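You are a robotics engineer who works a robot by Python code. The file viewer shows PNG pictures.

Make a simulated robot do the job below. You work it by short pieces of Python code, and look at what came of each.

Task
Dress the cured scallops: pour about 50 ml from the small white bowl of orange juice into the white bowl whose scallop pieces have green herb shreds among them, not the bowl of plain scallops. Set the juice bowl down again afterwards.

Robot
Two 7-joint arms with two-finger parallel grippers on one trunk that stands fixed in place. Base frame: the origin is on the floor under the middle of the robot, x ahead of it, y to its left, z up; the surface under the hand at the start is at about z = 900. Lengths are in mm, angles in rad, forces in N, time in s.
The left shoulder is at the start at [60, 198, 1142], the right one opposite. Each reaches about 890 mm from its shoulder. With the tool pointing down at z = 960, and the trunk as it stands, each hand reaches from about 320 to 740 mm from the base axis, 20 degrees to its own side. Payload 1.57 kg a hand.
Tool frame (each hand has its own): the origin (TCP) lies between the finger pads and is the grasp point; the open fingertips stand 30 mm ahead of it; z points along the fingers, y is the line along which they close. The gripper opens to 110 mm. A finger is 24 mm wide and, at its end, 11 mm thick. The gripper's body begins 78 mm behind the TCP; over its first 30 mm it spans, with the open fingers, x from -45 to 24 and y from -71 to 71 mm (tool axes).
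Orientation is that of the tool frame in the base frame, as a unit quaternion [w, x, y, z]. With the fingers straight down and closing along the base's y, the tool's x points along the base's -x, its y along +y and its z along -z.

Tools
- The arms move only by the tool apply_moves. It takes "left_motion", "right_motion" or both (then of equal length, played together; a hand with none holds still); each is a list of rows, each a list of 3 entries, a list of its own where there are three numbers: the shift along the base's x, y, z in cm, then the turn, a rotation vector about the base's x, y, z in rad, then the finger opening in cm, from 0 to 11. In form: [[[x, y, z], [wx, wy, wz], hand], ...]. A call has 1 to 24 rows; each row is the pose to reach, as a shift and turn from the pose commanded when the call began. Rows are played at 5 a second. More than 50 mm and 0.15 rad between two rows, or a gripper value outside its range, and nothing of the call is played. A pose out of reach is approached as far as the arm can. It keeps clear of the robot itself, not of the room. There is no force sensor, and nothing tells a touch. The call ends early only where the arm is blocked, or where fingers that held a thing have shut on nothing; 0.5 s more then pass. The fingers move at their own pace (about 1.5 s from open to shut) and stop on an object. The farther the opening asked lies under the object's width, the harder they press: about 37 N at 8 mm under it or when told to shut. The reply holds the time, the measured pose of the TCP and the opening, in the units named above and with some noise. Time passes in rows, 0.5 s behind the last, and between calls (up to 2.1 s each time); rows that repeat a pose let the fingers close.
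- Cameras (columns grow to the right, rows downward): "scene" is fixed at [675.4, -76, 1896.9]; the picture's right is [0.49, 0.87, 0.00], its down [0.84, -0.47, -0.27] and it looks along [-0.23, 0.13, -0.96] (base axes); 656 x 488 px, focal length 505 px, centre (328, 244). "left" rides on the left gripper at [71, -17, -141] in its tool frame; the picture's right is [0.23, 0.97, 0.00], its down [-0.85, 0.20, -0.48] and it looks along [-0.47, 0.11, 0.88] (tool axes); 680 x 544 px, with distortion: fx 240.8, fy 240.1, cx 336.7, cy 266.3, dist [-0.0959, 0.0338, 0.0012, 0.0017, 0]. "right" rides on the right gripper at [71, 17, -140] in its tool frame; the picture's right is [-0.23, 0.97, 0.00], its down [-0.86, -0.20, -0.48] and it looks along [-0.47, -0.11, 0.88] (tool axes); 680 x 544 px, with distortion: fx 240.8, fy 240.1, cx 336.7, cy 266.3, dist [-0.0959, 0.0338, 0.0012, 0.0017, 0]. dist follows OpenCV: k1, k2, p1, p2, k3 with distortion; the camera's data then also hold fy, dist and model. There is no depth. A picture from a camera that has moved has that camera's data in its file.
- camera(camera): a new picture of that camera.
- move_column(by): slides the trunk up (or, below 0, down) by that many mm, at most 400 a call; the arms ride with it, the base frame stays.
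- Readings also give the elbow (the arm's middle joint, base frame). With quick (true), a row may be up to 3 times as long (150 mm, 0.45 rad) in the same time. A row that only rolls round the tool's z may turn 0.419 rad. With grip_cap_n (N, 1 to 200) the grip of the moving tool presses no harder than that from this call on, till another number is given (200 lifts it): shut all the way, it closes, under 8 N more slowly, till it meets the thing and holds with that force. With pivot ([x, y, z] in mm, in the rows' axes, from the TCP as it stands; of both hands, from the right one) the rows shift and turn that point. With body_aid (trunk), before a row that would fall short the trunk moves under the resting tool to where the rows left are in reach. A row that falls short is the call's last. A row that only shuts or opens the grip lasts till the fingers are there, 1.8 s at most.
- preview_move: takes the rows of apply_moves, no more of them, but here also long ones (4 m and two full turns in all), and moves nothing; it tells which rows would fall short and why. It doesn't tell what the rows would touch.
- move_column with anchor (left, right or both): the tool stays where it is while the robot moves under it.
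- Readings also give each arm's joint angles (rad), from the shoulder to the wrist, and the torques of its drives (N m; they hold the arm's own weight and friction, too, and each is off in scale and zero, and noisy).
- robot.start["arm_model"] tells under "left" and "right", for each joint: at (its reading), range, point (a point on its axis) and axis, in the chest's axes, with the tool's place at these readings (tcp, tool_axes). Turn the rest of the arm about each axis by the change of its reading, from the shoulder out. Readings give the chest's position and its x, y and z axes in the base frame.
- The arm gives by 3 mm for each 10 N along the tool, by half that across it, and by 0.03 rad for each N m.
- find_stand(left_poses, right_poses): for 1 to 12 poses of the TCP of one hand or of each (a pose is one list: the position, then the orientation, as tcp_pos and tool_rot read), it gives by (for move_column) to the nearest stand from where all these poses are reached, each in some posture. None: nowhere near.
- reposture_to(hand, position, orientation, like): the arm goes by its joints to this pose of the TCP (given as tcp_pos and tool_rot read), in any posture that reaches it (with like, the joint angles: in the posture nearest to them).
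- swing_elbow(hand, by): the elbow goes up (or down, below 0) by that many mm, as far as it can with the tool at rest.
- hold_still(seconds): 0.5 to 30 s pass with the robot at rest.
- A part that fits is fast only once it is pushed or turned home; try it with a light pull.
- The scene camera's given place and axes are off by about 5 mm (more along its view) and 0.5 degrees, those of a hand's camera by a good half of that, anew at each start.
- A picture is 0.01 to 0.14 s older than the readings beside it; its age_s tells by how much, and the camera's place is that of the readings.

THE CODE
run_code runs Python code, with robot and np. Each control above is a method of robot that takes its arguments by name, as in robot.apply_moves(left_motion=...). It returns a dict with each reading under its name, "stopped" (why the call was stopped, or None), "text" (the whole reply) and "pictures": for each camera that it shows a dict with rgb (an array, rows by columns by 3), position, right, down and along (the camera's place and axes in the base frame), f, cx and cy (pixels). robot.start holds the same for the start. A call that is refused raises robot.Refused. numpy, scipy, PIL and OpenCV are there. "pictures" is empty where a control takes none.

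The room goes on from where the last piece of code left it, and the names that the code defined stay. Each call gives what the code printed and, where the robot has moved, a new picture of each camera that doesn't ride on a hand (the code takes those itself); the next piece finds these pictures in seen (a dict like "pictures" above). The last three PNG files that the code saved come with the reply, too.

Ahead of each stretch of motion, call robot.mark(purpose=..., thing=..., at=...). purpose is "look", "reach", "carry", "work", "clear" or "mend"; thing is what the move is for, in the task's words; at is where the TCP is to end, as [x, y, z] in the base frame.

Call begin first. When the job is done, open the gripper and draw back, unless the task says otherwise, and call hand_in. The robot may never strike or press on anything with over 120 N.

Request:
begin()

```text
The code runs in /workdir/runs/start0.
time_s: 0.0
left_tcp_pos: [385.4, 255.3, 1168.0]
left_tool_rot: [-0.001, -0.001, 1.0, -0.001]
left_finger_gap: 110.1
left_joint angles: [0.635, -0.187, 0.668, 1.934, -0.239, 1.37, 0.075]
left_joint torques: [-2.11, -5.76, 2.37, -6.3, 0.04, 0.0, -0.09]
left_elbow: [52.3, 269.9, 1445.1]
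right_tcp_pos: [516.0, -135.1, 1168.6]
right_tool_rot: [0.003, 0.001, 1.0, 0.0]
right_finger_gap: 110.1
right_joint angles: [-0.892, 0.463, -0.785, 1.442, -0.026, 1.41, 0.159]
right_joint torques: [-4.81, -8.53, 1.41, -7.5, -0.11, 0.03, 0.17]
right_elbow: [178.1, -185.8, 1428.1]
trunk travel left (down, up): [-590.0, 0.0]
chest position: [1.8, 0.6, 1141.9]
chest axes: [[1.0, -0.0002, -0.0013], [0.0002, 1.0, -0.0004], [0.0013, 0.0004, 1.0]]
at 0 s; pictures: scene
```

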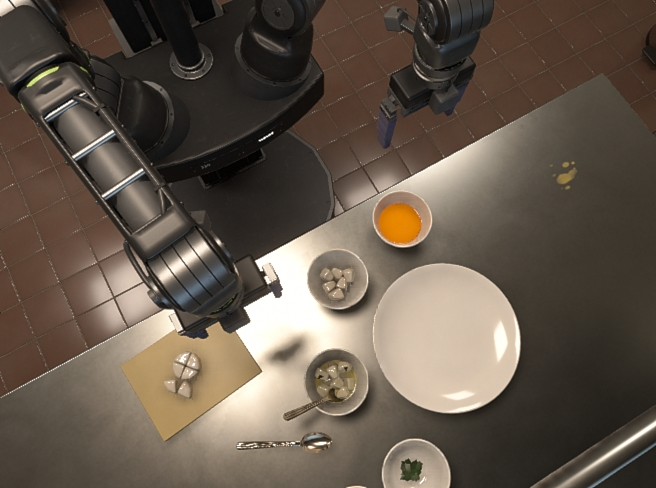

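```python
from PIL import Image
import cv2
s=robot.start
print({k:v for k,v in s.items() if k not in ('pictures','text')})
P={}
for c in ['scene','left','right']:
    r=robot.camera(camera=c)
    p=r['pictures'][c]; P[c]=p
    print(c,{k:v for k,v in p.items() if k!='rgb'})
Image.fromarray(P['left']['rgb']).resize((1360,1088),Image.LANCZOS).save('l.png')
Image.fromarray(P['right']['rgb']).resize((1360,1088),Image.LANCZOS).save('r.png')
Image.fromarray(P['scene']['rgb']).crop((250,160,550,488)).resize((1200,1312),Image.LANCZOS).save('s.png')
```

```text
{'stopped': None, 'time_s': 0.0, 'left_tcp_pos': [385.4, 255.3, 1168.0], 'left_tool_rot': [-0.001, -0.001, 1.0, -0.001], 'left_finger_gap': 110.1, 'left_joint angles': [0.635, -0.187, 0.668, 1.934, -0.239, 1.37, 0.075], 'left_joint torques': [-2.11, -5.76, 2.37, -6.3, 0.04, 0.0, -0.09], 'left_elbow': [52.3, 269.9, 1445.1], 'right_tcp_pos': [516.0, -135.1, 1168.6], 'right_tool_rot': [0.003, 0.001, 1.0, 0.0], 'right_finger_gap': 110.1, 'right_joint angles': [-0.892, 0.463, -0.785, 1.442, -0.026, 1.41, 0.159], 'right_joint torques': [-4.81, -8.53, 1.41, -7.5, -0.11, 0.03, 0.17], 'right_elbow': [178.1, -185.8, 1428.1], 'trunk travel left (down, up)': [-590.0, 0.0], 'chest position': [1.8, 0.6, 1141.9], 'chest axes': [[1.0, -0.0002, -0.0013], [0.0002, 1.0, -0.0004], [0.0013, 0.0004, 1.0]], 'arm_model': {'left': {'at': [0.6346, -0.18692, 0.66864, 1.934, -0.23963, 1.36991, 0.0747], 'range': [[-2.25147, 2.25147], [-1.46608, 2.05949], [-2.56563, 2.56563], [0.03491, 2.56563], [-2.86234, 2.86234], [-1.41372, 1.41372], [-3.00197, 3.00197]], 'point': [[58.7, 143.1, -150.2], [58.6, 198.0, 0.4], [44.6, 219.5, 89.2], [47.7, 270.2, 301.8], [160.1, 270.3, 314.9], [382.7, 253.6, 269.7], [382.8, 253.7, 199.7]], 'axis': [[-0.0012, 0.3426, 0.9395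], [-0.5925, 0.7566, -0.2766], [0.1509, -0.2331, -0.9607], [0.0257, 0.9724, -0.2319], [-0.9774, 0.0732, 0.1985], [0.0748, 0.9972, 0.0007], [-0.0012, -0.0006, 1.0]], 'slides': [False, False, False, False, False, False, False], 'tcp': [383.0, 253.8, 26.7], 'tool_axes': [[-1.0, 0.0002, -0.0012], [0.0002, 1.0, 0.0006], [0.0012, 0.0006, -1.0]]}, 'right': {'at': [-0.89221, 0.46269, -0.7854, 1.44234, -0.02566, 1.4097, 0.1583], 'range': [[-2.25147, 2.25147], [-1.46608, 2.05949], [-2.56563, 2.56563], [0.03491, 2.56563], [-2.86234, 2.86234], [-1.41372, 1.41372], [-3.00197, 3.00197]], 'point': [[58.7, -143.8, -150.3], [58.6, -198.8, 0.2], [84.3, -197.1, 89.0], [178.7, -187.4, 285.9], [288.9, -170.8, 305.1], [511.2, -135.4, 270.2], [511.7, -135.3, 200.2]], 'axis': [[0.0012, 0.3432, -0.9393], [-0.7787, 0.5896, 0.2145], [0.279, 0.0192, 0.9601], [-0.1533, 0.9879, 0.0248], [0.9759, 0.1553, -0.1532], [-0.1572, 0.9876, -0.0006], [0.0073, 0.0006, -1.0]], 'slides': [False, False, False, False, False, False, False], 'tcp': [513.0, -135.2, 27.2], 'tool_axes': [[-1.0, 0.0003, -0.0073], [0.0003, 1.0, 0.0006], [0.0073, 0.0006, -1.0]]}}}
scene {'position': array([ 675.4,  -76. , 1896.9]), 'right': array([0.4921, 0.8706, 0.    ]), 'down': array([ 0.8393, -0.4744, -0.2654]), 'along': array([-0.2311,  0.1306, -0.9641]), 'f': 505.2, 'cx': 328.0, 'cy': 244.0, 'age_s': 0.075}
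left {'position': array([ 315.6,  239.8, 1306.9]), 'right': array([-2.265e-01,  9.740e-01, -6.000e-04]), 'down': array([0.855 , 0.1991, 0.4788]), 'along': array([ 0.4665,  0.1079, -0.8779]), 'f': 240.8, 'cx': 336.7, 'cy': 266.3, 'fy': 240.1, 'dist': array([-0.0959,  0.0338,  0.0012,  0.0017,  0.    ]), 'model': 'radial', 'age_s': 0.022}
right {'position': array([ 443.8, -117.1, 1308. ]), 'right': array([ 2.265e-01,  9.740e-01, -1.000e-04]), 'down': array([ 0.8528, -0.1983,  0.4831]), 'along': array([ 0.4706, -0.1095, -0.8755]), 'f': 240.8, 'cx': 336.7, 'cy': 266.3, 'fy': 240.1, 'dist': array([-0.0959,  0.0338,  0.0012,  0.0017,  0.    ]), 'model': 'radial', 'age_s': 0.043}
at 0 s; pictures: l.png, r.png, s.png
```

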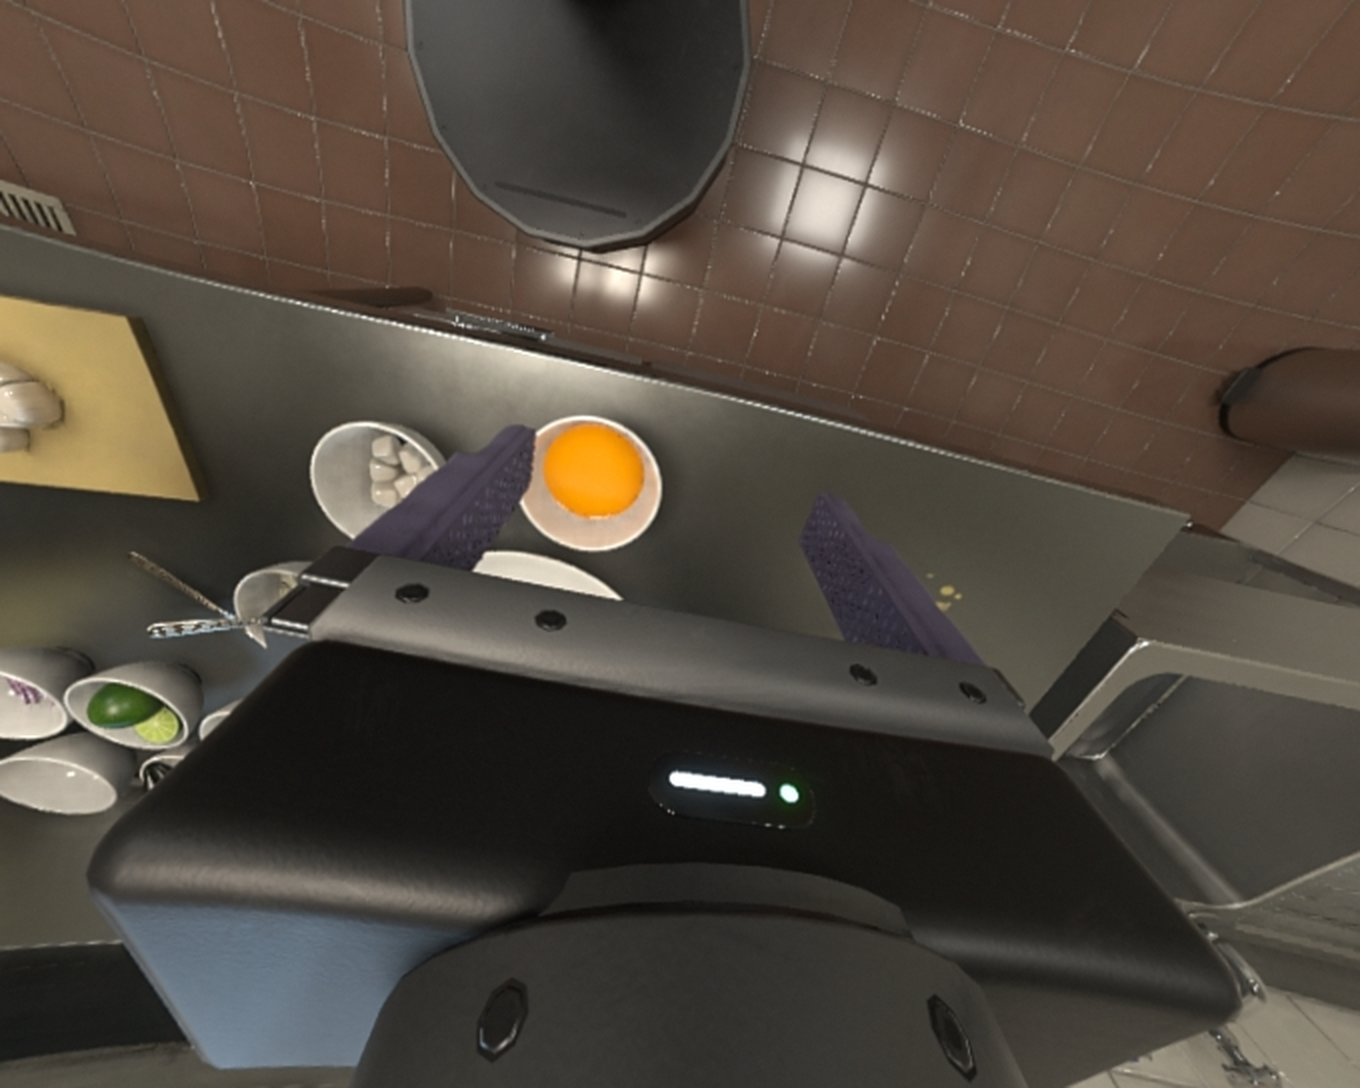

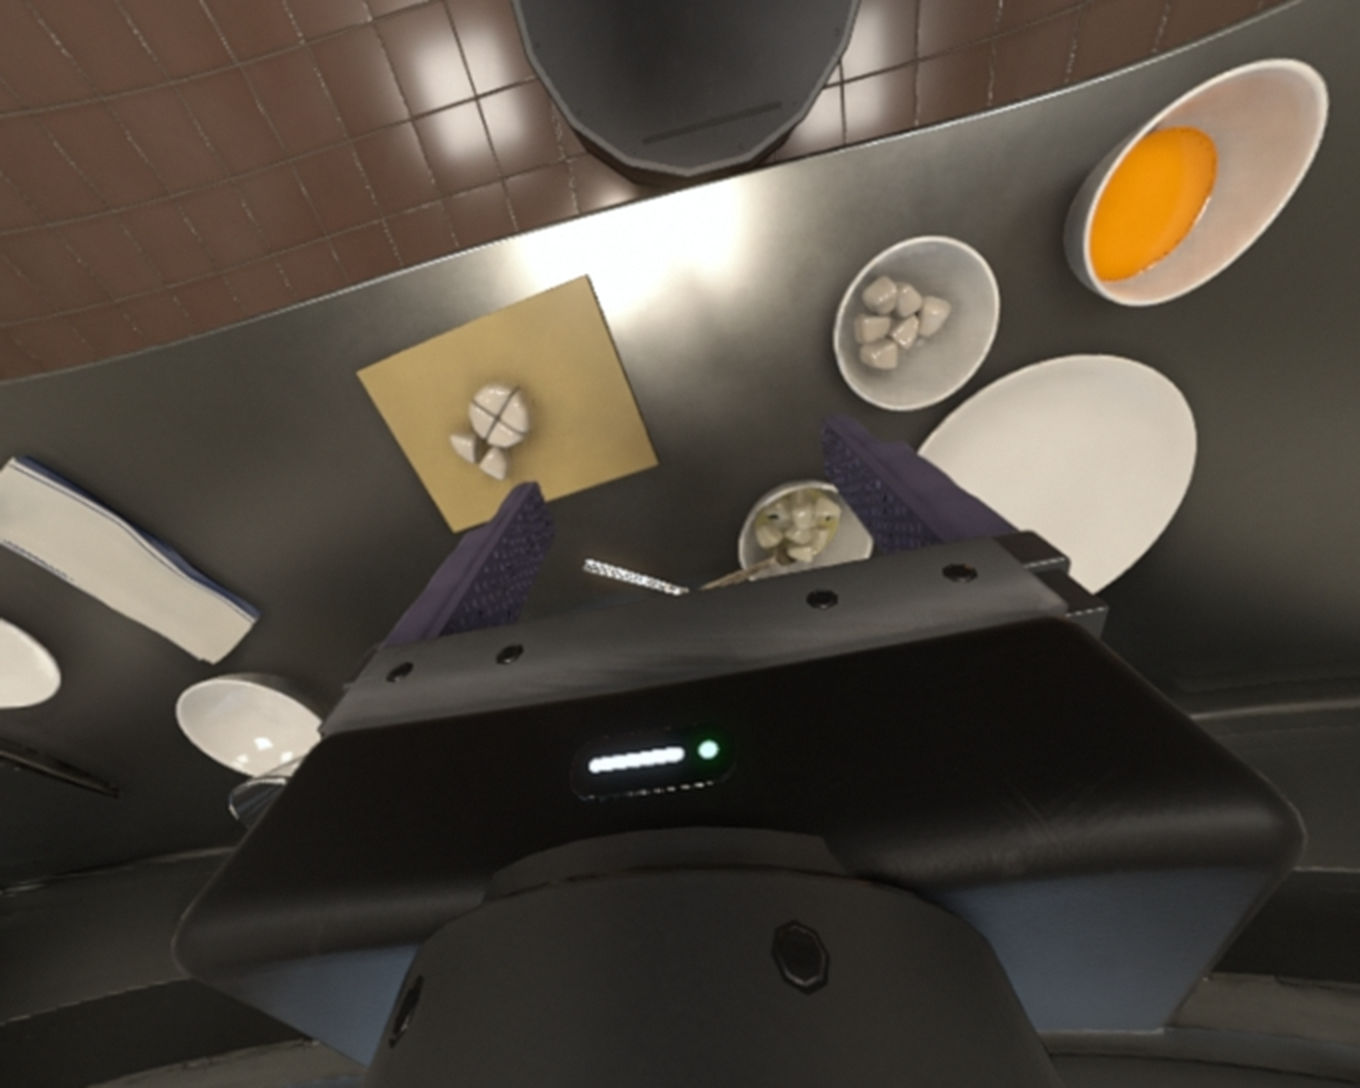

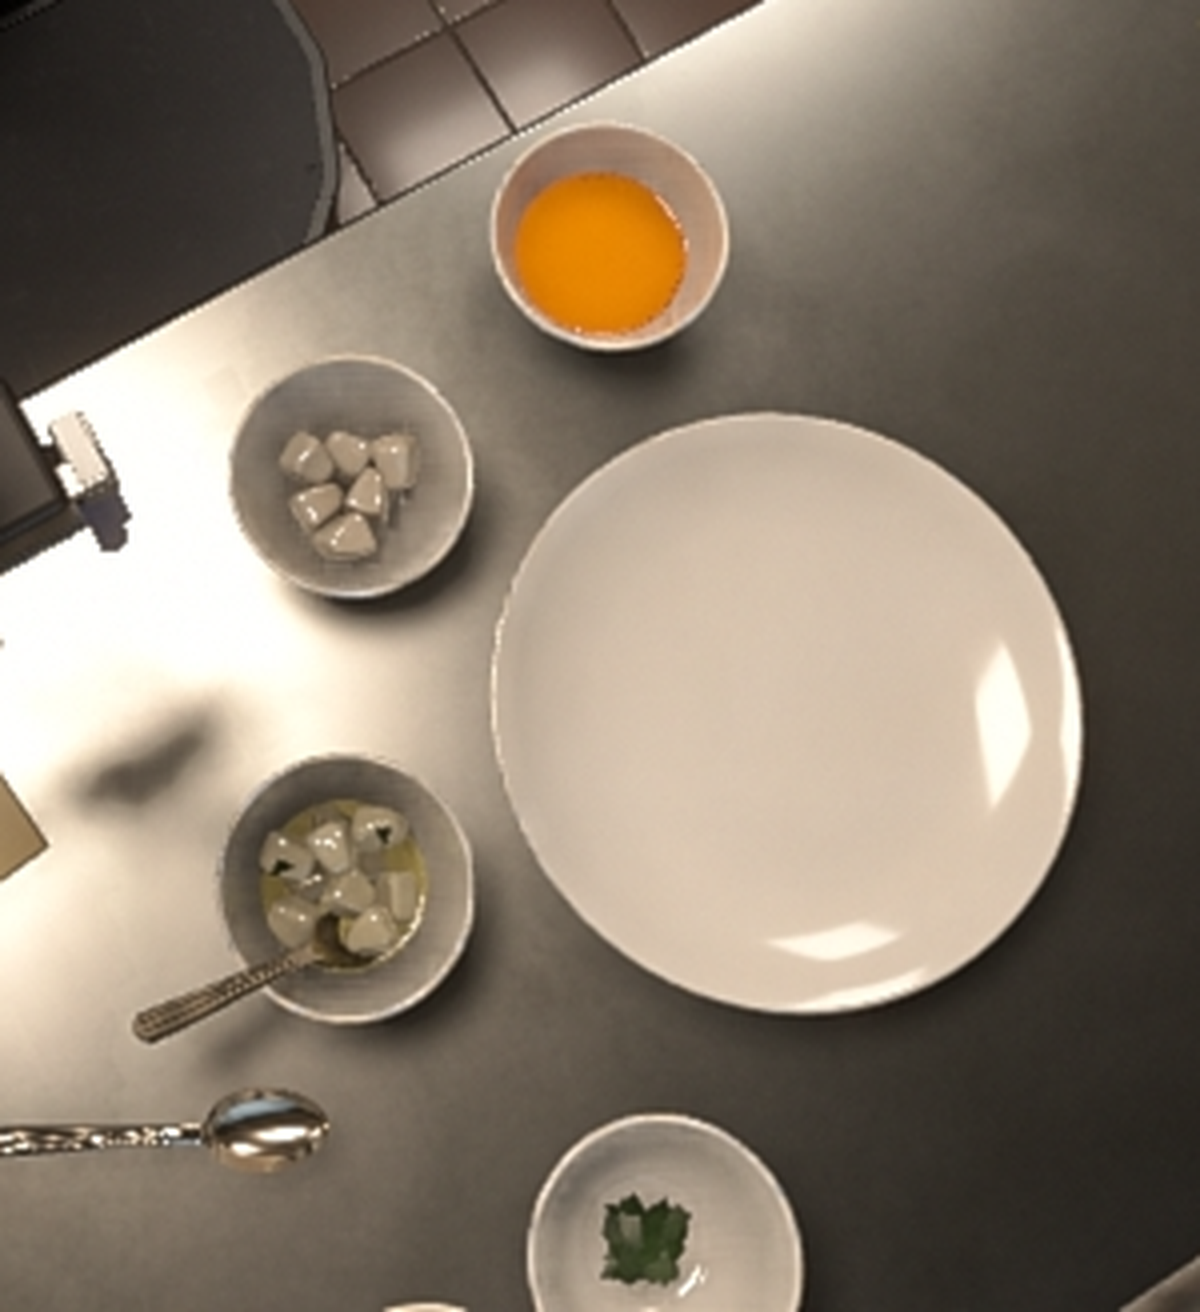

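```python
def grab(c,n=6):
    ims=[];pos=[]
    for i in range(n):
        p=robot.camera(camera=c)['pictures'][c]; ims.append(p['rgb'].astype(float)); pos.append(p)
    q=dict(p); q['rgb']=np.clip(np.mean(ims,0),0,255).astype(np.uint8)
    for k in ['position','right','down','along']:
        q[k]=np.mean([pp[k] for pp in pos],0)
    return q
for c in P: P[c]=grab(c)
def crop(p,box,sc,name,grid=True):
    im=Image.fromarray(p['rgb']).crop(box).resize(((box[2]-box[0])*sc,(box[3]-box[1])*sc),Image.BICUBIC)
    im.save(name); return im
def K(p): return np.array([[p['f'],0,p['cx']],[0,p.get('fy',p['f']),p['cy']],[0,0,1.]])
def Rm(p): return np.array([p['right'],p['down'],p['along']])
def proj(p,X):
    X=np.atleast_2d(X).astype(float); c=(X-p['position'])@Rm(p).T
    d=np.array(p.get('dist',np.zeros(5)),float)
    uv,_=cv2.projectPoints(c.reshape(-1,1,3),np.zeros(3),np.zeros(3),K(p),d)
    return uv.reshape(-1,2)
def ray(p,uv):
    uv=np.atleast_2d(uv).astype(float)
    d=np.array(p.get('dist',np.zeros(5)),float)
    n=cv2.undistortPointsIter(uv.reshape(-1,1,2),K(p),d,None,None,(3,100,1e-9)).reshape(-1,2)
    v=np.c_[n,np.ones(len(n))]@Rm(p)
    return v/np.linalg.norm(v,axis=1)[:,None]
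def onz(p,uv,z):
    v=ray(p,uv); return p['position']+v*((z-p['position'][2])/v[:,2])[:,None]
crop(P['scene'],(360,180,450,260),12,'s.png')
crop(P['left'],(245,195,345,290),11,'l.png')
crop(P['right'],(520,20,675,165),7,'r.png')
print(onz(P['scene'],[[402,219],[337,279],[337,382],[447,338]],950))
```

```text
[[475.70571333 204.39422632 950.        ]
 [517.15994723  33.14150938 950.        ]
 [681.72952428 -60.90691125 950.        ]
 [713.68645612 155.14763753 950.        ]]
at 0 s; pictures: s.png, l.png, r.png
```

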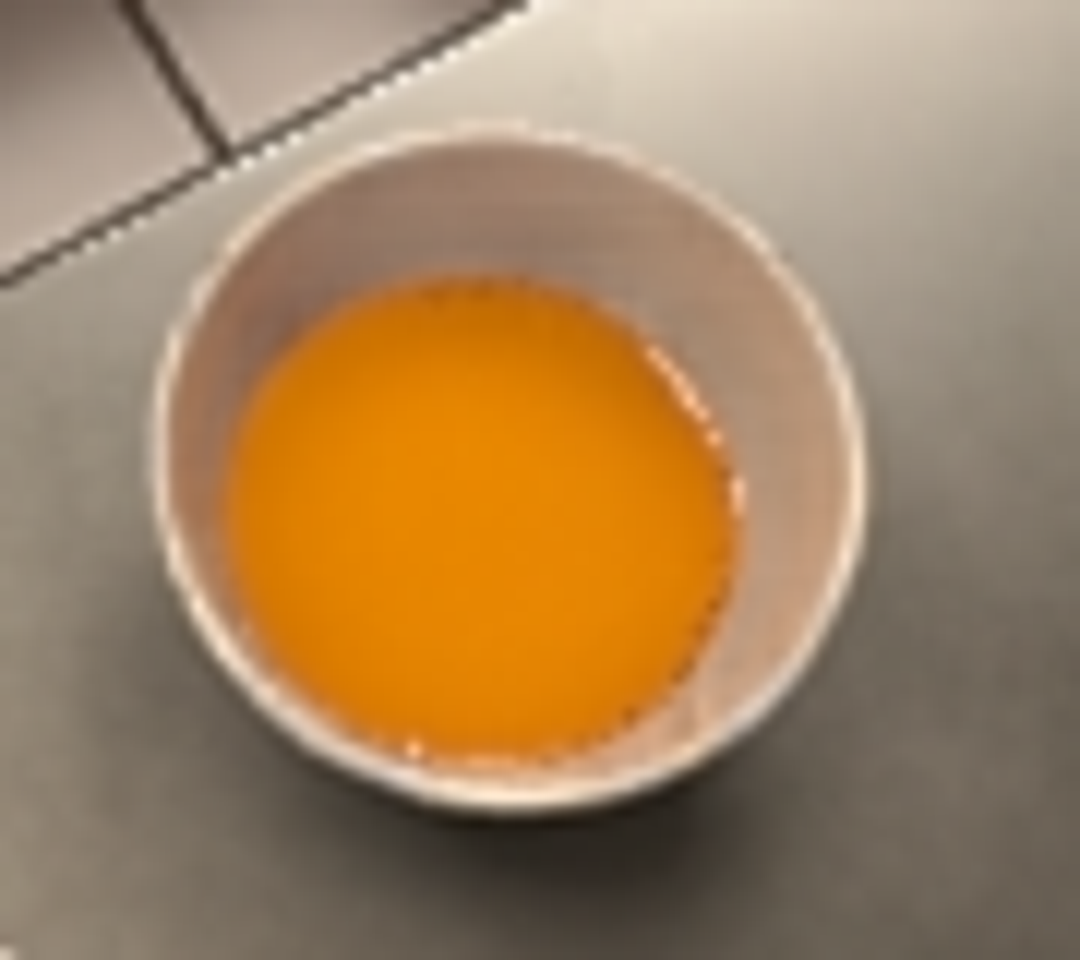

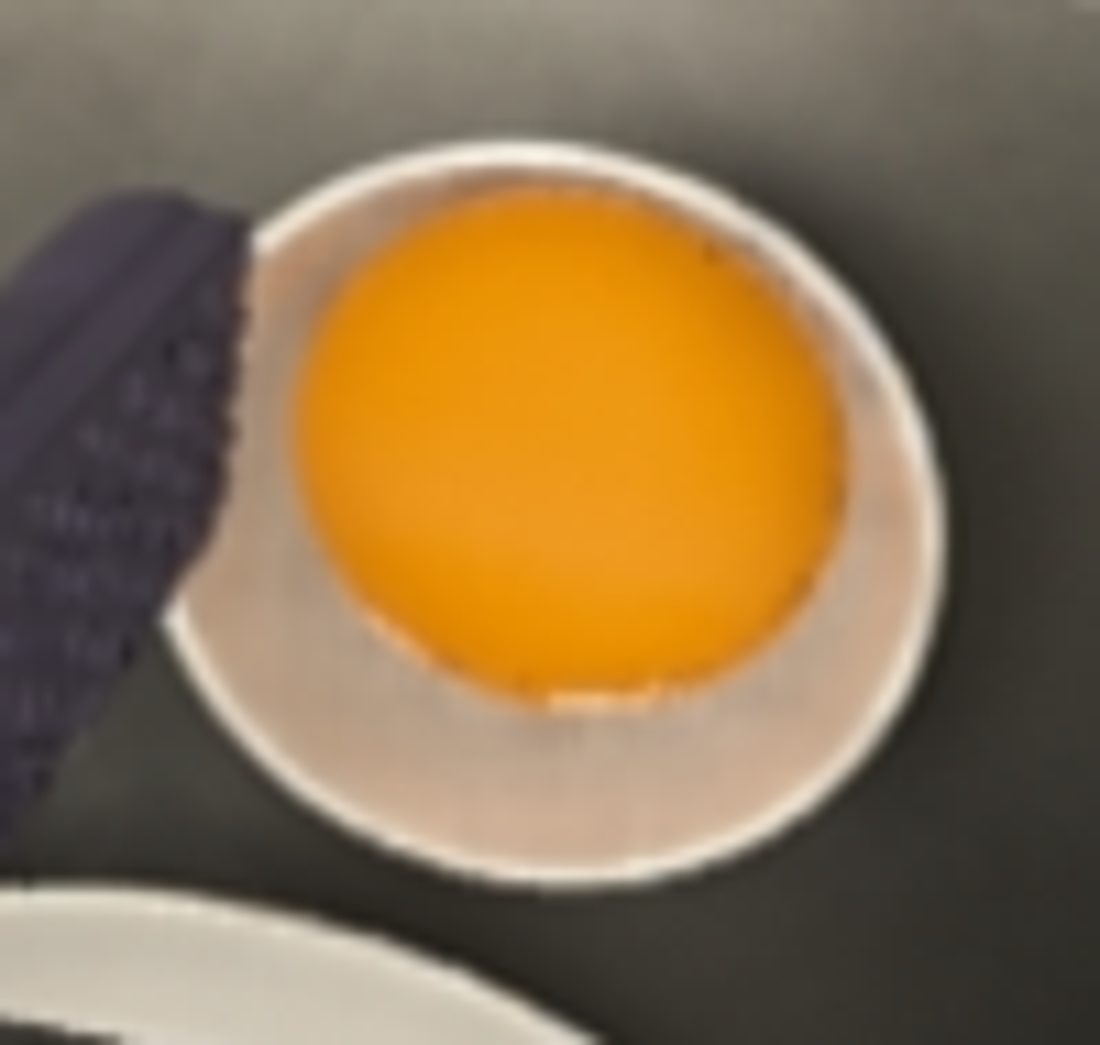

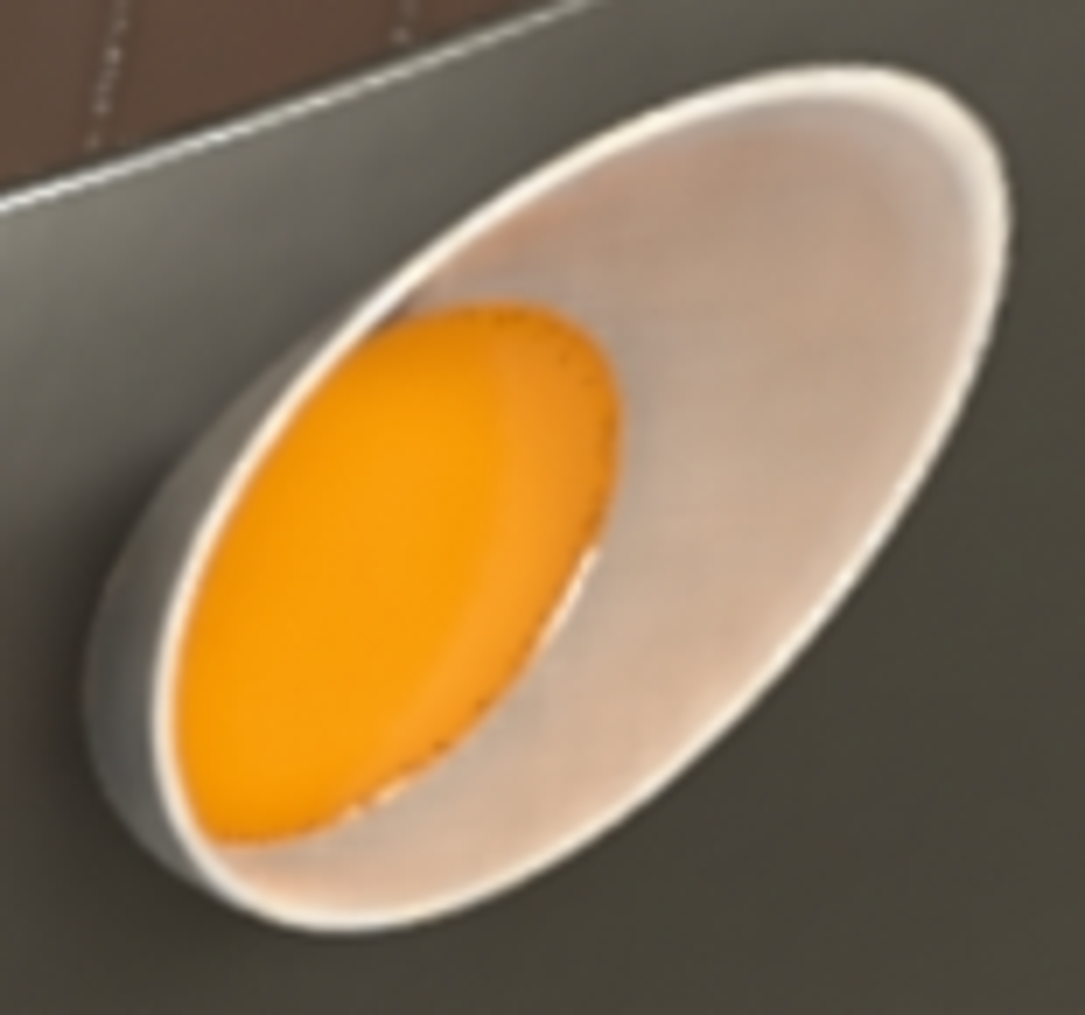

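```python
from scipy.optimize import least_squares
from scipy.ndimage import map_coordinates
def un(pts,box,sc): return np.array(pts,float)/sc+np.array(box[:2])
rim={'scene':un([(500,120),(150,440),(870,475),(520,815),(757,222),(250,215),(262,712),(770,712)],(360,180),12),
'left':un([(530,138),(948,535),(570,890),(165,620),(255,232),(825,270),(840,785),(300,795)],(245,195),11),
'right':un([(850,63),(1012,220),(345,936),(152,720),(500,195),(250,445),(750,715),(930,470),(600,838),(680,98),(215,880)],(520,20),7)}
liq={'scene':un([(490,273),(223,515),(745,530),(480,765),(305,335),(670,360),(672,695),(305,695)],(360,180),12),
'left':un([(555,185),(293,425),(853,465),(590,712),(370,245),(770,285),(780,635),(385,625)],(245,195),11),
'right':un([(490,298),(622,420),(585,330),(595,555),(485,715),(380,797),(245,845),(410,318)],(520,20),7)}
def fitc(obs,PP,x0):
    def f(x):
        r=[]
        for c,uv in obs.items():
            X=onz(PP[c],uv,x[2]); r+=list(np.hypot(X[:,0]-x[0],X[:,1]-x[1])-x[3])
        return np.array(r)
    s=least_squares(f,x0); return s.x.round(1),np.std(s.fun).round(2)
def fit1(p,uv,z):
    X=onz(p,uv,z); s=least_squares(lambda x:np.hypot(X[:,0]-x[0],X[:,1]-x[1])-x[2],[X[:,0].mean(),X[:,1].mean(),50]); return s.x.round(1),np.std(s.fun).round(2)
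print(fitc(rim,P,[475,204,950,55]),fitc(liq,P,[475,204,920,40]))
print(fitc({k:rim[k] for k in ['left','right']},P,[475,204,950,55]),fitc({k:liq[k] for k in ['left','right']},P,[475,204,920,40]))
for c in P:
    for z in [955,960,965,970]: print(c,z,fit1(P[c],rim[c],z))
    for z in [915,920,925,930]: print(c,'liq',z,fit1(P[c],liq[c],z))
crop(P['scene'],(270,235,390,435),6,'s.png')
crop(P['left'],(50,195,240,335),6,'l.png')
crop(P['right'],(330,105,510,305),6,'r.png')
```

```text
(array([475.4, 206.1, 957.7,  58.5]), np.float64(2.03)) (array([475.1, 206. , 925.9,  43.4]), np.float64(2.17))
(array([474.7, 207.1, 958.2,  58.1]), np.float64(1.65)) (array([474.3, 207. , 927.6,  42.5]), np.float64(2.05))
scene 955 (array([476.1, 204.2,  59.3]), np.float64(0.39))
scene 960 (array([477.2, 202.7,  59. ]), np.float64(0.39))
scene 965 (array([478.2, 201.2,  58.7]), np.float64(0.39))
scene 970 (array([479.3, 199.8,  58.3]), np.float64(0.39))
scene liq 915 (array([474.1, 206.9,  44. ]), np.float64(0.29))
scene liq 920 (array([475.1, 205.5,  43.8]), np.float64(0.29))
scene liq 925 (array([476.1, 204.1,  43.6]), np.float64(0.29))
scene liq 930 (array([477.1, 202.6,  43.3]), np.float64(0.28))
left 955 (array([478.5, 208. ,  58.8]), np.float64(0.25))
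left 960 (array([476.2, 208.4,  57.9]), np.float64(0.25))
left 965 (array([473.9, 208.9,  57.1]), np.float64(0.24))
left 970 (array([471.6, 209.3,  56.3]), np.float64(0.24))
left liq 915 (array([482.3, 206.9,  44.6]), np.float64(0.57))
left liq 920 (array([480.1, 207.3,  44. ]), np.float64(0.56))
left liq 925 (array([478. , 207.7,  43.4]), np.float64(0.55))
left liq 930 (array([475.9, 208.1,  42.9]), np.float64(0.55))
right 955 (array([473.2, 209.4,  58.3]), np.float64(0.39))
right 960 (array([472.8, 204.8,  57.5]), np.float64(0.39))
right 965 (array([472.4, 200.2,  56.7]), np.float64(0.38))
right 970 (array([471.9, 195.6,  55.8]), np.float64(0.38))
right liq 915 (array([472.9, 216.2,  43.9]), np.float64(0.38))
right liq 920 (array([472.6, 212. ,  43.3]), np.float64(0.38))
right liq 925 (array([472.2, 207.8,  42.8]), np.float64(0.37))
right liq 930 (array([471.8, 203.5,  42.2]), np.float64(0.37))
at 0 s; pictures: s.png, l.png, r.png
```

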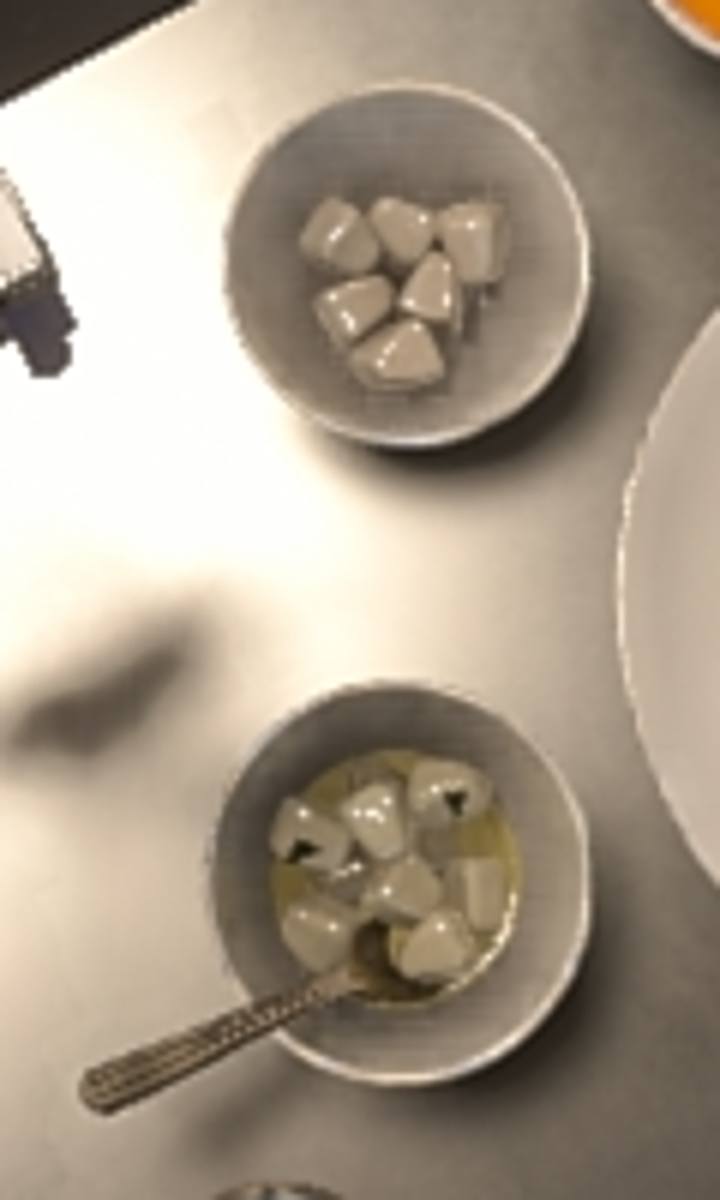

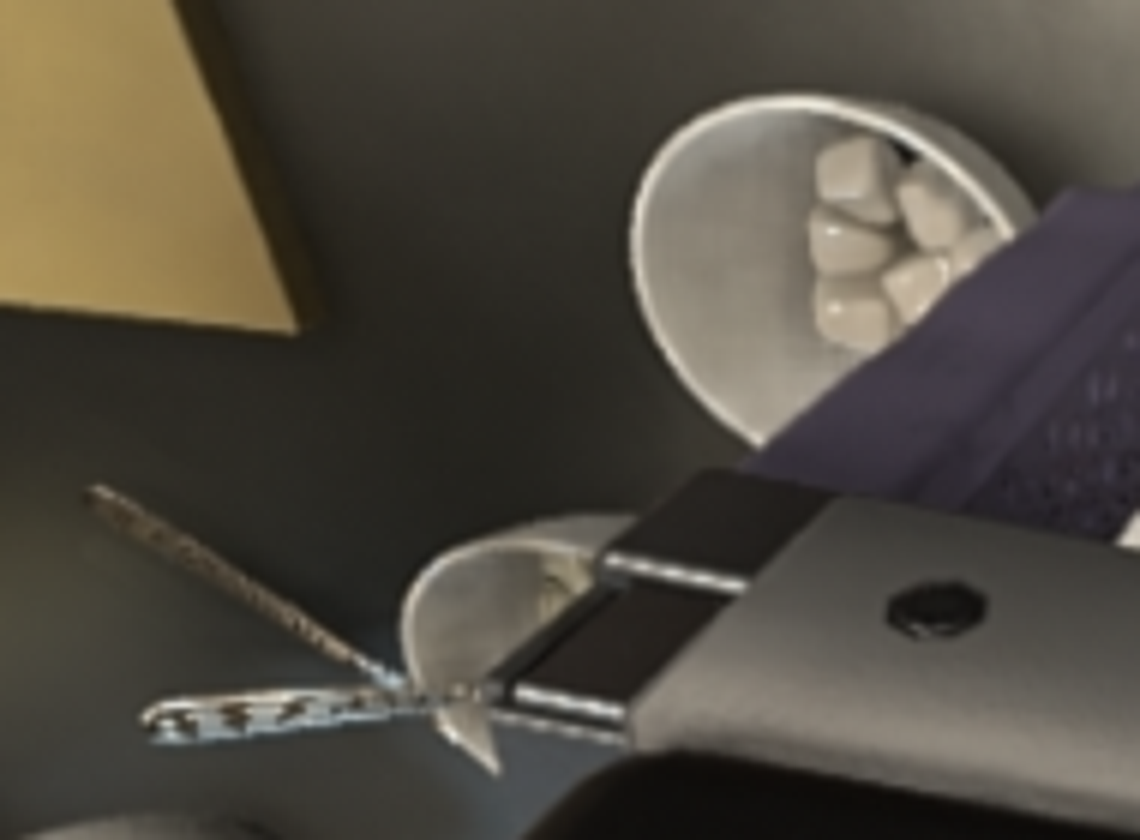

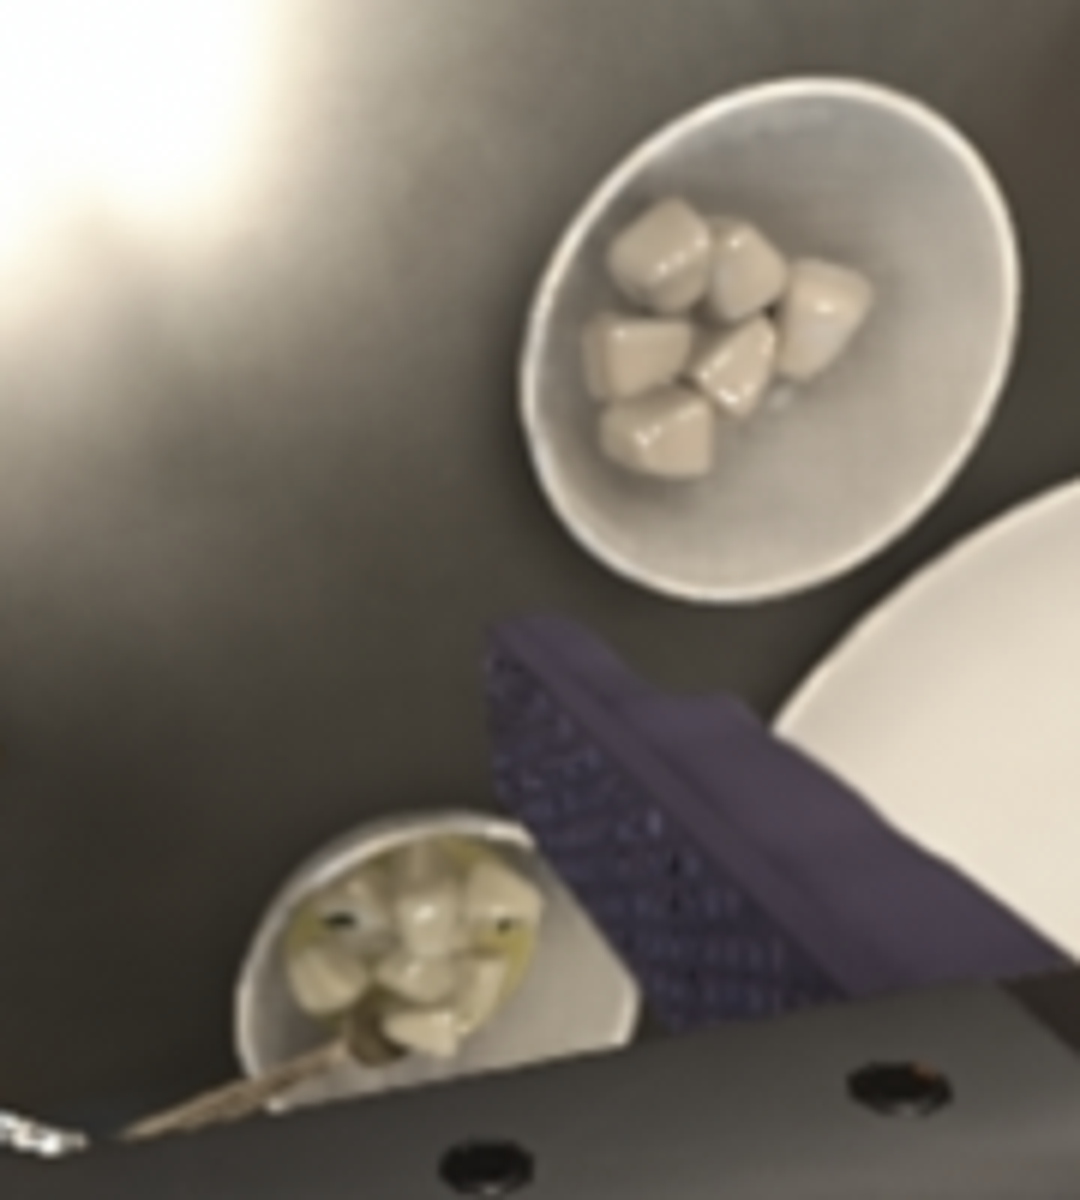

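```python
plain={'scene':un([(405,80),(222,265),(597,275),(415,450),(540,135),(275,135),(545,395),(280,398)],(270,235),6),
'left':un([(790,92),(628,245),(675,130),(670,365),(755,450),(920,135),(1005,220)],(50,195),6),
'right':un([(820,73),(1022,280),(730,605),(518,380),(620,165),(965,125),(935,495),(570,535)],(330,105),6)}
tgt={'scene':un([(395,677),(207,880),(597,885),(405,1088),(540,740),(260,740),(540,1030),(300,1057)],(270,235),6),
'left':un([(400,630),(430,565),(530,535),(440,735),(490,772)],(50,195),6),
'right':un([(235,1015),(270,905),(470,820),(380,835),(642,1000),(245,1070)],(330,105),6)}
print(fitc(plain,P,[517,33,958,58]),fitc(tgt,P,[681,-60,958,58]))
for c in P: print(c,fit1(P[c],plain[c],958),fit1(P[c],tgt[c],958))
def tri(obs,PP):
    A=np.zeros((3,3));b=np.zeros(3);L=[]
    for c,uv in obs.items():
        v=ray(PP[c],uv)[0];M=np.eye(3)-np.outer(v,v);A+=M;b+=M@PP[c]['position'];L.append((M,PP[c]['position']))
    X=np.linalg.solve(A,b);return X.round(1),[np.linalg.norm(M@(X-o)).round(1) for M,o in L]
print('spoon tip',tri({'scene':un([(88,1095)],(270,235),6),'left':un([(88,490)],(50,195),6)},P))
print('board corner',tri({'scene':[(261.5,371.5)],'left':un([(298,333)],(50,195),6),'right':[(329,231.5)]},P))
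print('table corner',tri({'scene':[(603,73)],'left':[(595,257.5)]},P))
print('stain',tri({'scene':[(566,165)],'left':[(472.5,295.5)]},P))
print('edge',onz(P['scene'],[(0,397),(330,218),(603,73)],900), onz(P['right'],[(150,148),(400,80)],900), onz(P['left'],[(100,141),(400,209)],900))
print('plate',fit1(P['scene'],un([(775,412),(490,695),(1085,730),(810,1016)],(250,160),4),922))
print('liq tgt',fit1(P['scene'],un([(390,748),(272,885),(521,880),(400,1008),(485,970)],(270,235),6),918))
# overlay on right picture
def overlay(p,box,sc,circs,name):
    im=np.array(crop(p,box,sc,name))
    for pts,col in circs:
        uv=(proj(p,pts)-np.array(box[:2]))*sc
        for q in uv:
            if np.all(np.abs(q)<1e4): cv2.circle(im,(int(q[0]),int(q[1])),1,col,-1)
    Image.fromarray(im).save(name)
def circ(x,y,z,r,n=120):
    a=np.linspace(0,2*np.pi,n,endpoint=False);return np.c_[x+r*np.cos(a),y+r*np.sin(a),np.full(n,z)]
overlay(P['right'],(520,20,675,165),7,[(circ(473,206.6,958,57.8),(255,0,0)),(circ(472.3,206.6,926.4,42.6),(0,0,255)),(circ(472.3,206.6,926.4,46.5),(0,255,255)),(circ(472,206.6,900,25),(0,255,0)),(circ(472,206.6,912,38),(255,0,255))],'r.png')
```

```text
(array([516.6,  37.9, 957.1,  58.8]), np.float64(2.85)) (array([679.2, -57.8, 956.7,  59.9]), np.float64(3.64))
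scene (array([519.2,  34.5,  59.2]), np.float64(0.21)) (array([681. , -60.7,  58.8]), np.float64(0.39))
left (array([518.5,  40.2,  59.1]), np.float64(0.57)) (array([682. , -52. ,  63.2]), np.float64(1.19))
right (array([512.2,  39.7,  58.3]), np.float64(0.69)) (array([669.7, -54.1,  58.1]), np.float64(0.82))
spoon tip (array([ 665.7, -190.6,  947.2]), [np.float64(29.5), np.float64(29.5)])
board corner (array([ 593.3, -169.9,  907.3]), [np.float64(5.8), np.float64(4.0), np.float64(7.4)])
table corner (array([393.7, 797.7, 896.1]), [np.float64(2.0), np.float64(2.0)])
stain (array([534.8, 586.6, 900.9]), [np.float64(1.0), np.float64(1.0)])
edge [[ 392.48920694 -627.9651415   900.        ]
 [ 389.7411384    90.20723309  900.        ]
 [ 393.39217862  796.39265663  900.        ]] [[ 383.07084781 -410.96746297  900.        ]
 [ 390.22902946  -13.6210612   900.        ]] [[ 395.14087518 -128.88682627  900.        ]
 [ 397.39856983  370.25602318  900.        ]]
plate (array([710.6, 164. , 141.7]), np.float64(0.29))
liq tgt (array([679.7, -61.1,  39. ]), np.float64(0.13))
at 0 s; pictures: r.png
```

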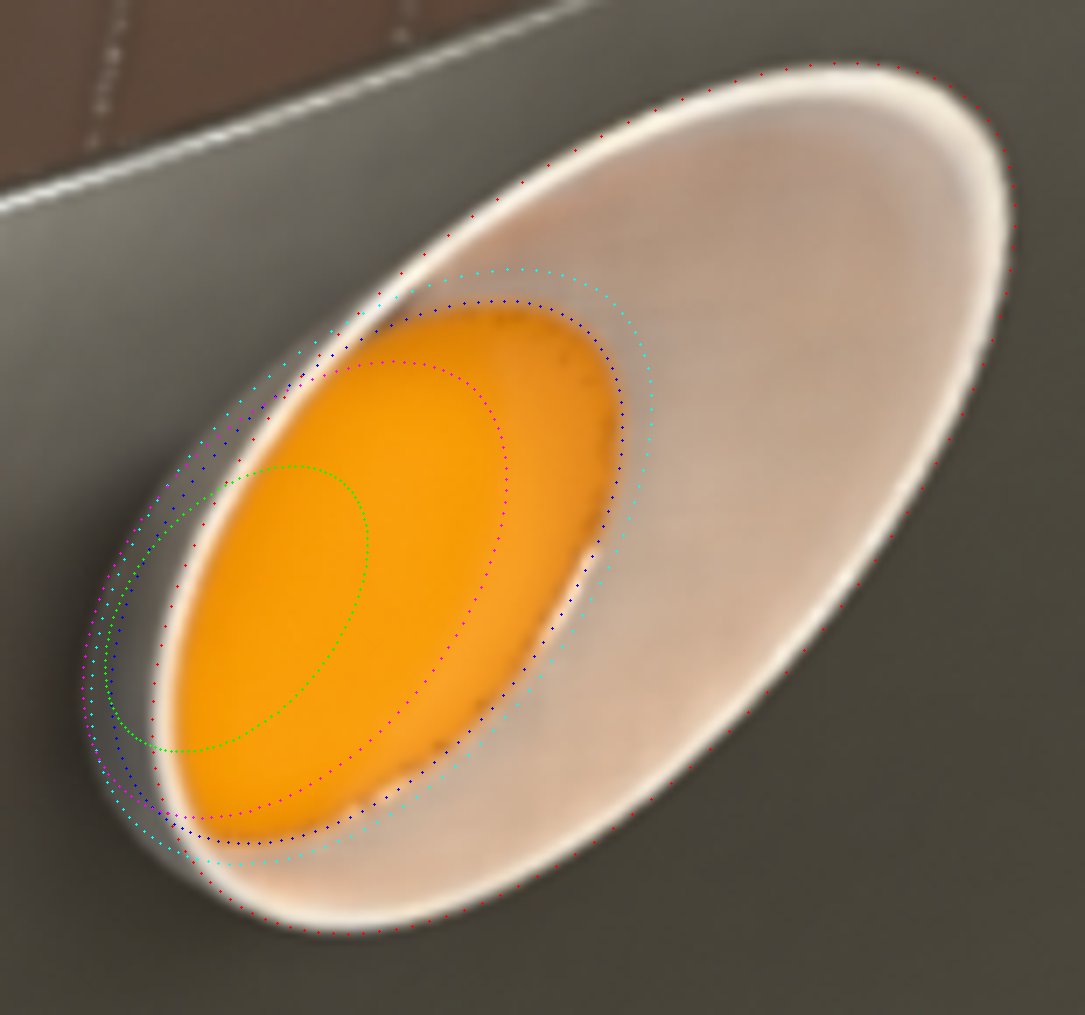

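```python
from scipy.spatial.transform import Rotation as Ro, Slerp
print('spoon tip',tri({'scene':un([(88,1095)],(270,235),6),'left':un([(140,720)],(50,195),6)},P))
print('spoon2 tip',tri({'scene':[(237,446)],'left':un([(88,490)],(50,195),6)},P))
def q2R(q): return Ro.from_quat([q[1],q[2],q[3],q[0]])
def R2q(R): q=R.as_quat(); return [float(q[3]),float(q[0]),float(q[1]),float(q[2])]
Rdown=q2R([0,0,1,0])
a=np.radians(18)
Rg=Ro.from_rotvec([-a,0,0])*Rdown
print(Rg.as_matrix().round(2))
B0=np.array([475.,206.5,958.])
pg=B0+[0,56,0]-5*Rg.apply([0,0,1])
cmd={'p':np.array(robot.start['left_tcp_pos']),'R':q2R(robot.start['left_tool_rot'])}
def rows(poses):
    return [[((p-cmd['p'])/10).tolist(),(R*cmd['R'].inv()).as_rotvec().tolist(),float(g)/10] for p,R,g in poses]
T=np.array([678.,-57,958])
def pourpose(th,lip,yaw=0):
    Rt=Ro.from_rotvec([0,0,yaw])*Ro.from_rotvec([0,-np.radians(th),0])
    lip0=B0+[-56,0,0]
    return np.array(lip)+Rt.apply(pg-lip0),Rt*Rg
L=[(pg-55*Rg.apply([0,0,1]),Rg),(pg,Rg),(pg+[0,0,90],Rg),pourpose(10,[590,20,1035]),pourpose(25,[670,-50,1015]),pourpose(45,[678,-57,995]),pourpose(65,[678,-57,985]),pourpose(75,[678,-57,985])]
for p,R in L: print(p.round(),(p-173*R.apply([0,0,1])).round(),(p+R.apply([71,-17,-141])).round())
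print(robot.find_stand(left_poses=[list(map(float,p))+R2q(R) for p,R in L])['text'])
print(robot.preview_move(left_motion=rows([(p,R,35) for p,R in L]))['text'])
```

```text
spoon tip (array([ 688.8, -167.1,  992.3]), [np.float64(0.9), np.float64(0.9)])
spoon2 tip (array([ 691.1, -277.4,  894.5]), [np.float64(1.2), np.float64(1.2)])
[[-1.    0.    0.  ]
 [ 0.    0.95 -0.31]
 [-0.   -0.31 -0.95]]
[ 475.  281. 1015.] [ 475.  335. 1180.] [ 404.  308. 1154.]
[475. 264. 963.] [ 475.  318. 1127.] [ 404.  291. 1102.]
[ 475.  264. 1053.] [ 475.  318. 1217.] [ 404.  291. 1192.]
[ 644.   78. 1049.] [ 616.  131. 1211.] [ 550.  105. 1174.]
[ 719.    8. 1043.] [ 649.   61. 1192.] [ 596.   35. 1139.]
[7.140e+02 1.000e+00 1.038e+03] [ 598.   54. 1154.] [ 565.   28. 1086.]
[6.970e+02 1.000e+00 1.038e+03] [ 548.   54. 1107.] [ 541.   28. 1032.]
[6.88e+02 1.00e+00 1.04e+03] [ 529.   54. 1083.] [ 535.   28. 1008.]
by: 0.0
every row is in reach
at 0 s; pictures: scene
```

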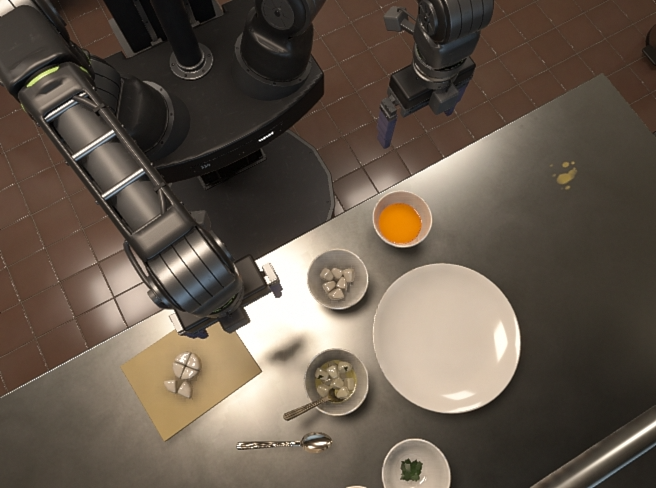

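```python
def ease(t): return t*t*(3-2*t)
def go(poses,**kw):
    r=robot.apply_moves(left_motion=rows(poses),**kw)
    if r['stopped']: print('STOPPED',r['stopped'],r['text'])
    else: cmd['p'],cmd['R']=np.array(poses[-1][0]),poses[-1][1]
    print('t',r['time_s'],'tcp',r['left_tcp_pos'],'want',np.round(poses[-1][0],1),'rot err',np.degrees((q2R(r['left_tool_rot'])*poses[-1][1].inv()).as_rotvec()).round(2),'gap',r['left_finger_gap'])
    return r
def line(p1,R1,g0,g1,n):
    p0,R0=cmd['p'],cmd['R'];S=Slerp([0,1],Ro.concatenate([R0,R1]))
    return [(p0+(p1-p0)*ease(t),S(ease(t)),g0+(g1-g0)*t) for t in np.arange(1,n+1)/n]
pre=pg-55*Rg.apply([0,0,1])
robot.mark(purpose='reach',thing='small white bowl of orange juice',at=pg.tolist())
r=go(line(pre,Rg,110,40,9))
print(r['text'])
L1=grab('left')
Image.fromarray(L1['rgb']).resize((1360,1088),Image.LANCZOS).save('l.png')
overlay(L1,(190,130,420,320),5,[(circ(475,206.5,958,57.8),(255,0,0)),(circ(475,206.5,926.4,42.8),(0,0,255))],'l2.png')
```

```text
t 3.0 tcp [474.3, 280.6, 1014.9] want [ 475.   281.  1015.1] rot err [ 0.05 -0.02 -0.11] gap 40.1
time_s: 3.0
left_tcp_pos: [474.3, 280.6, 1014.9]
left_tool_rot: [0.0, 0.001, 0.988, -0.156]
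left_finger_gap: 40.1
left_joint angles: [0.717, 0.311, 0.534, 1.813, -0.223, 1.059, -0.098]
left_joint torques: [-3.88, -10.68, 4.33, -4.56, 0.47, 0.1, -0.04]
left_elbow: [165.6, 359.4, 1384.8]
right_tcp_pos: [515.9, -134.7, 1168.9]
right_tool_rot: [0.002, 0.001, 1.0, 0.0]
right_finger_gap: 110.1
right_joint angles: [-0.894, 0.461, -0.785, 1.443, -0.026, 1.412, 0.159]
right_joint torques: [-4.85, -8.59, 1.51, -7.44, -0.13, 0.01, 0.17]
right_elbow: [178.1, -185.8, 1428.1]
left joints allow a turn about the tool's z of: [3.316, -3.316]
trunk travel left (down, up): [-590.0, 0.0]
chest position: [2.3, 1.0, 1141.9]
chest axes: [[1.0, 0.0, -0.0016], [0.0, 1.0, -0.0007], [0.0016, 0.0007, 1.0]]
at 3 s; pictures: scene, l.png, l2.png
```

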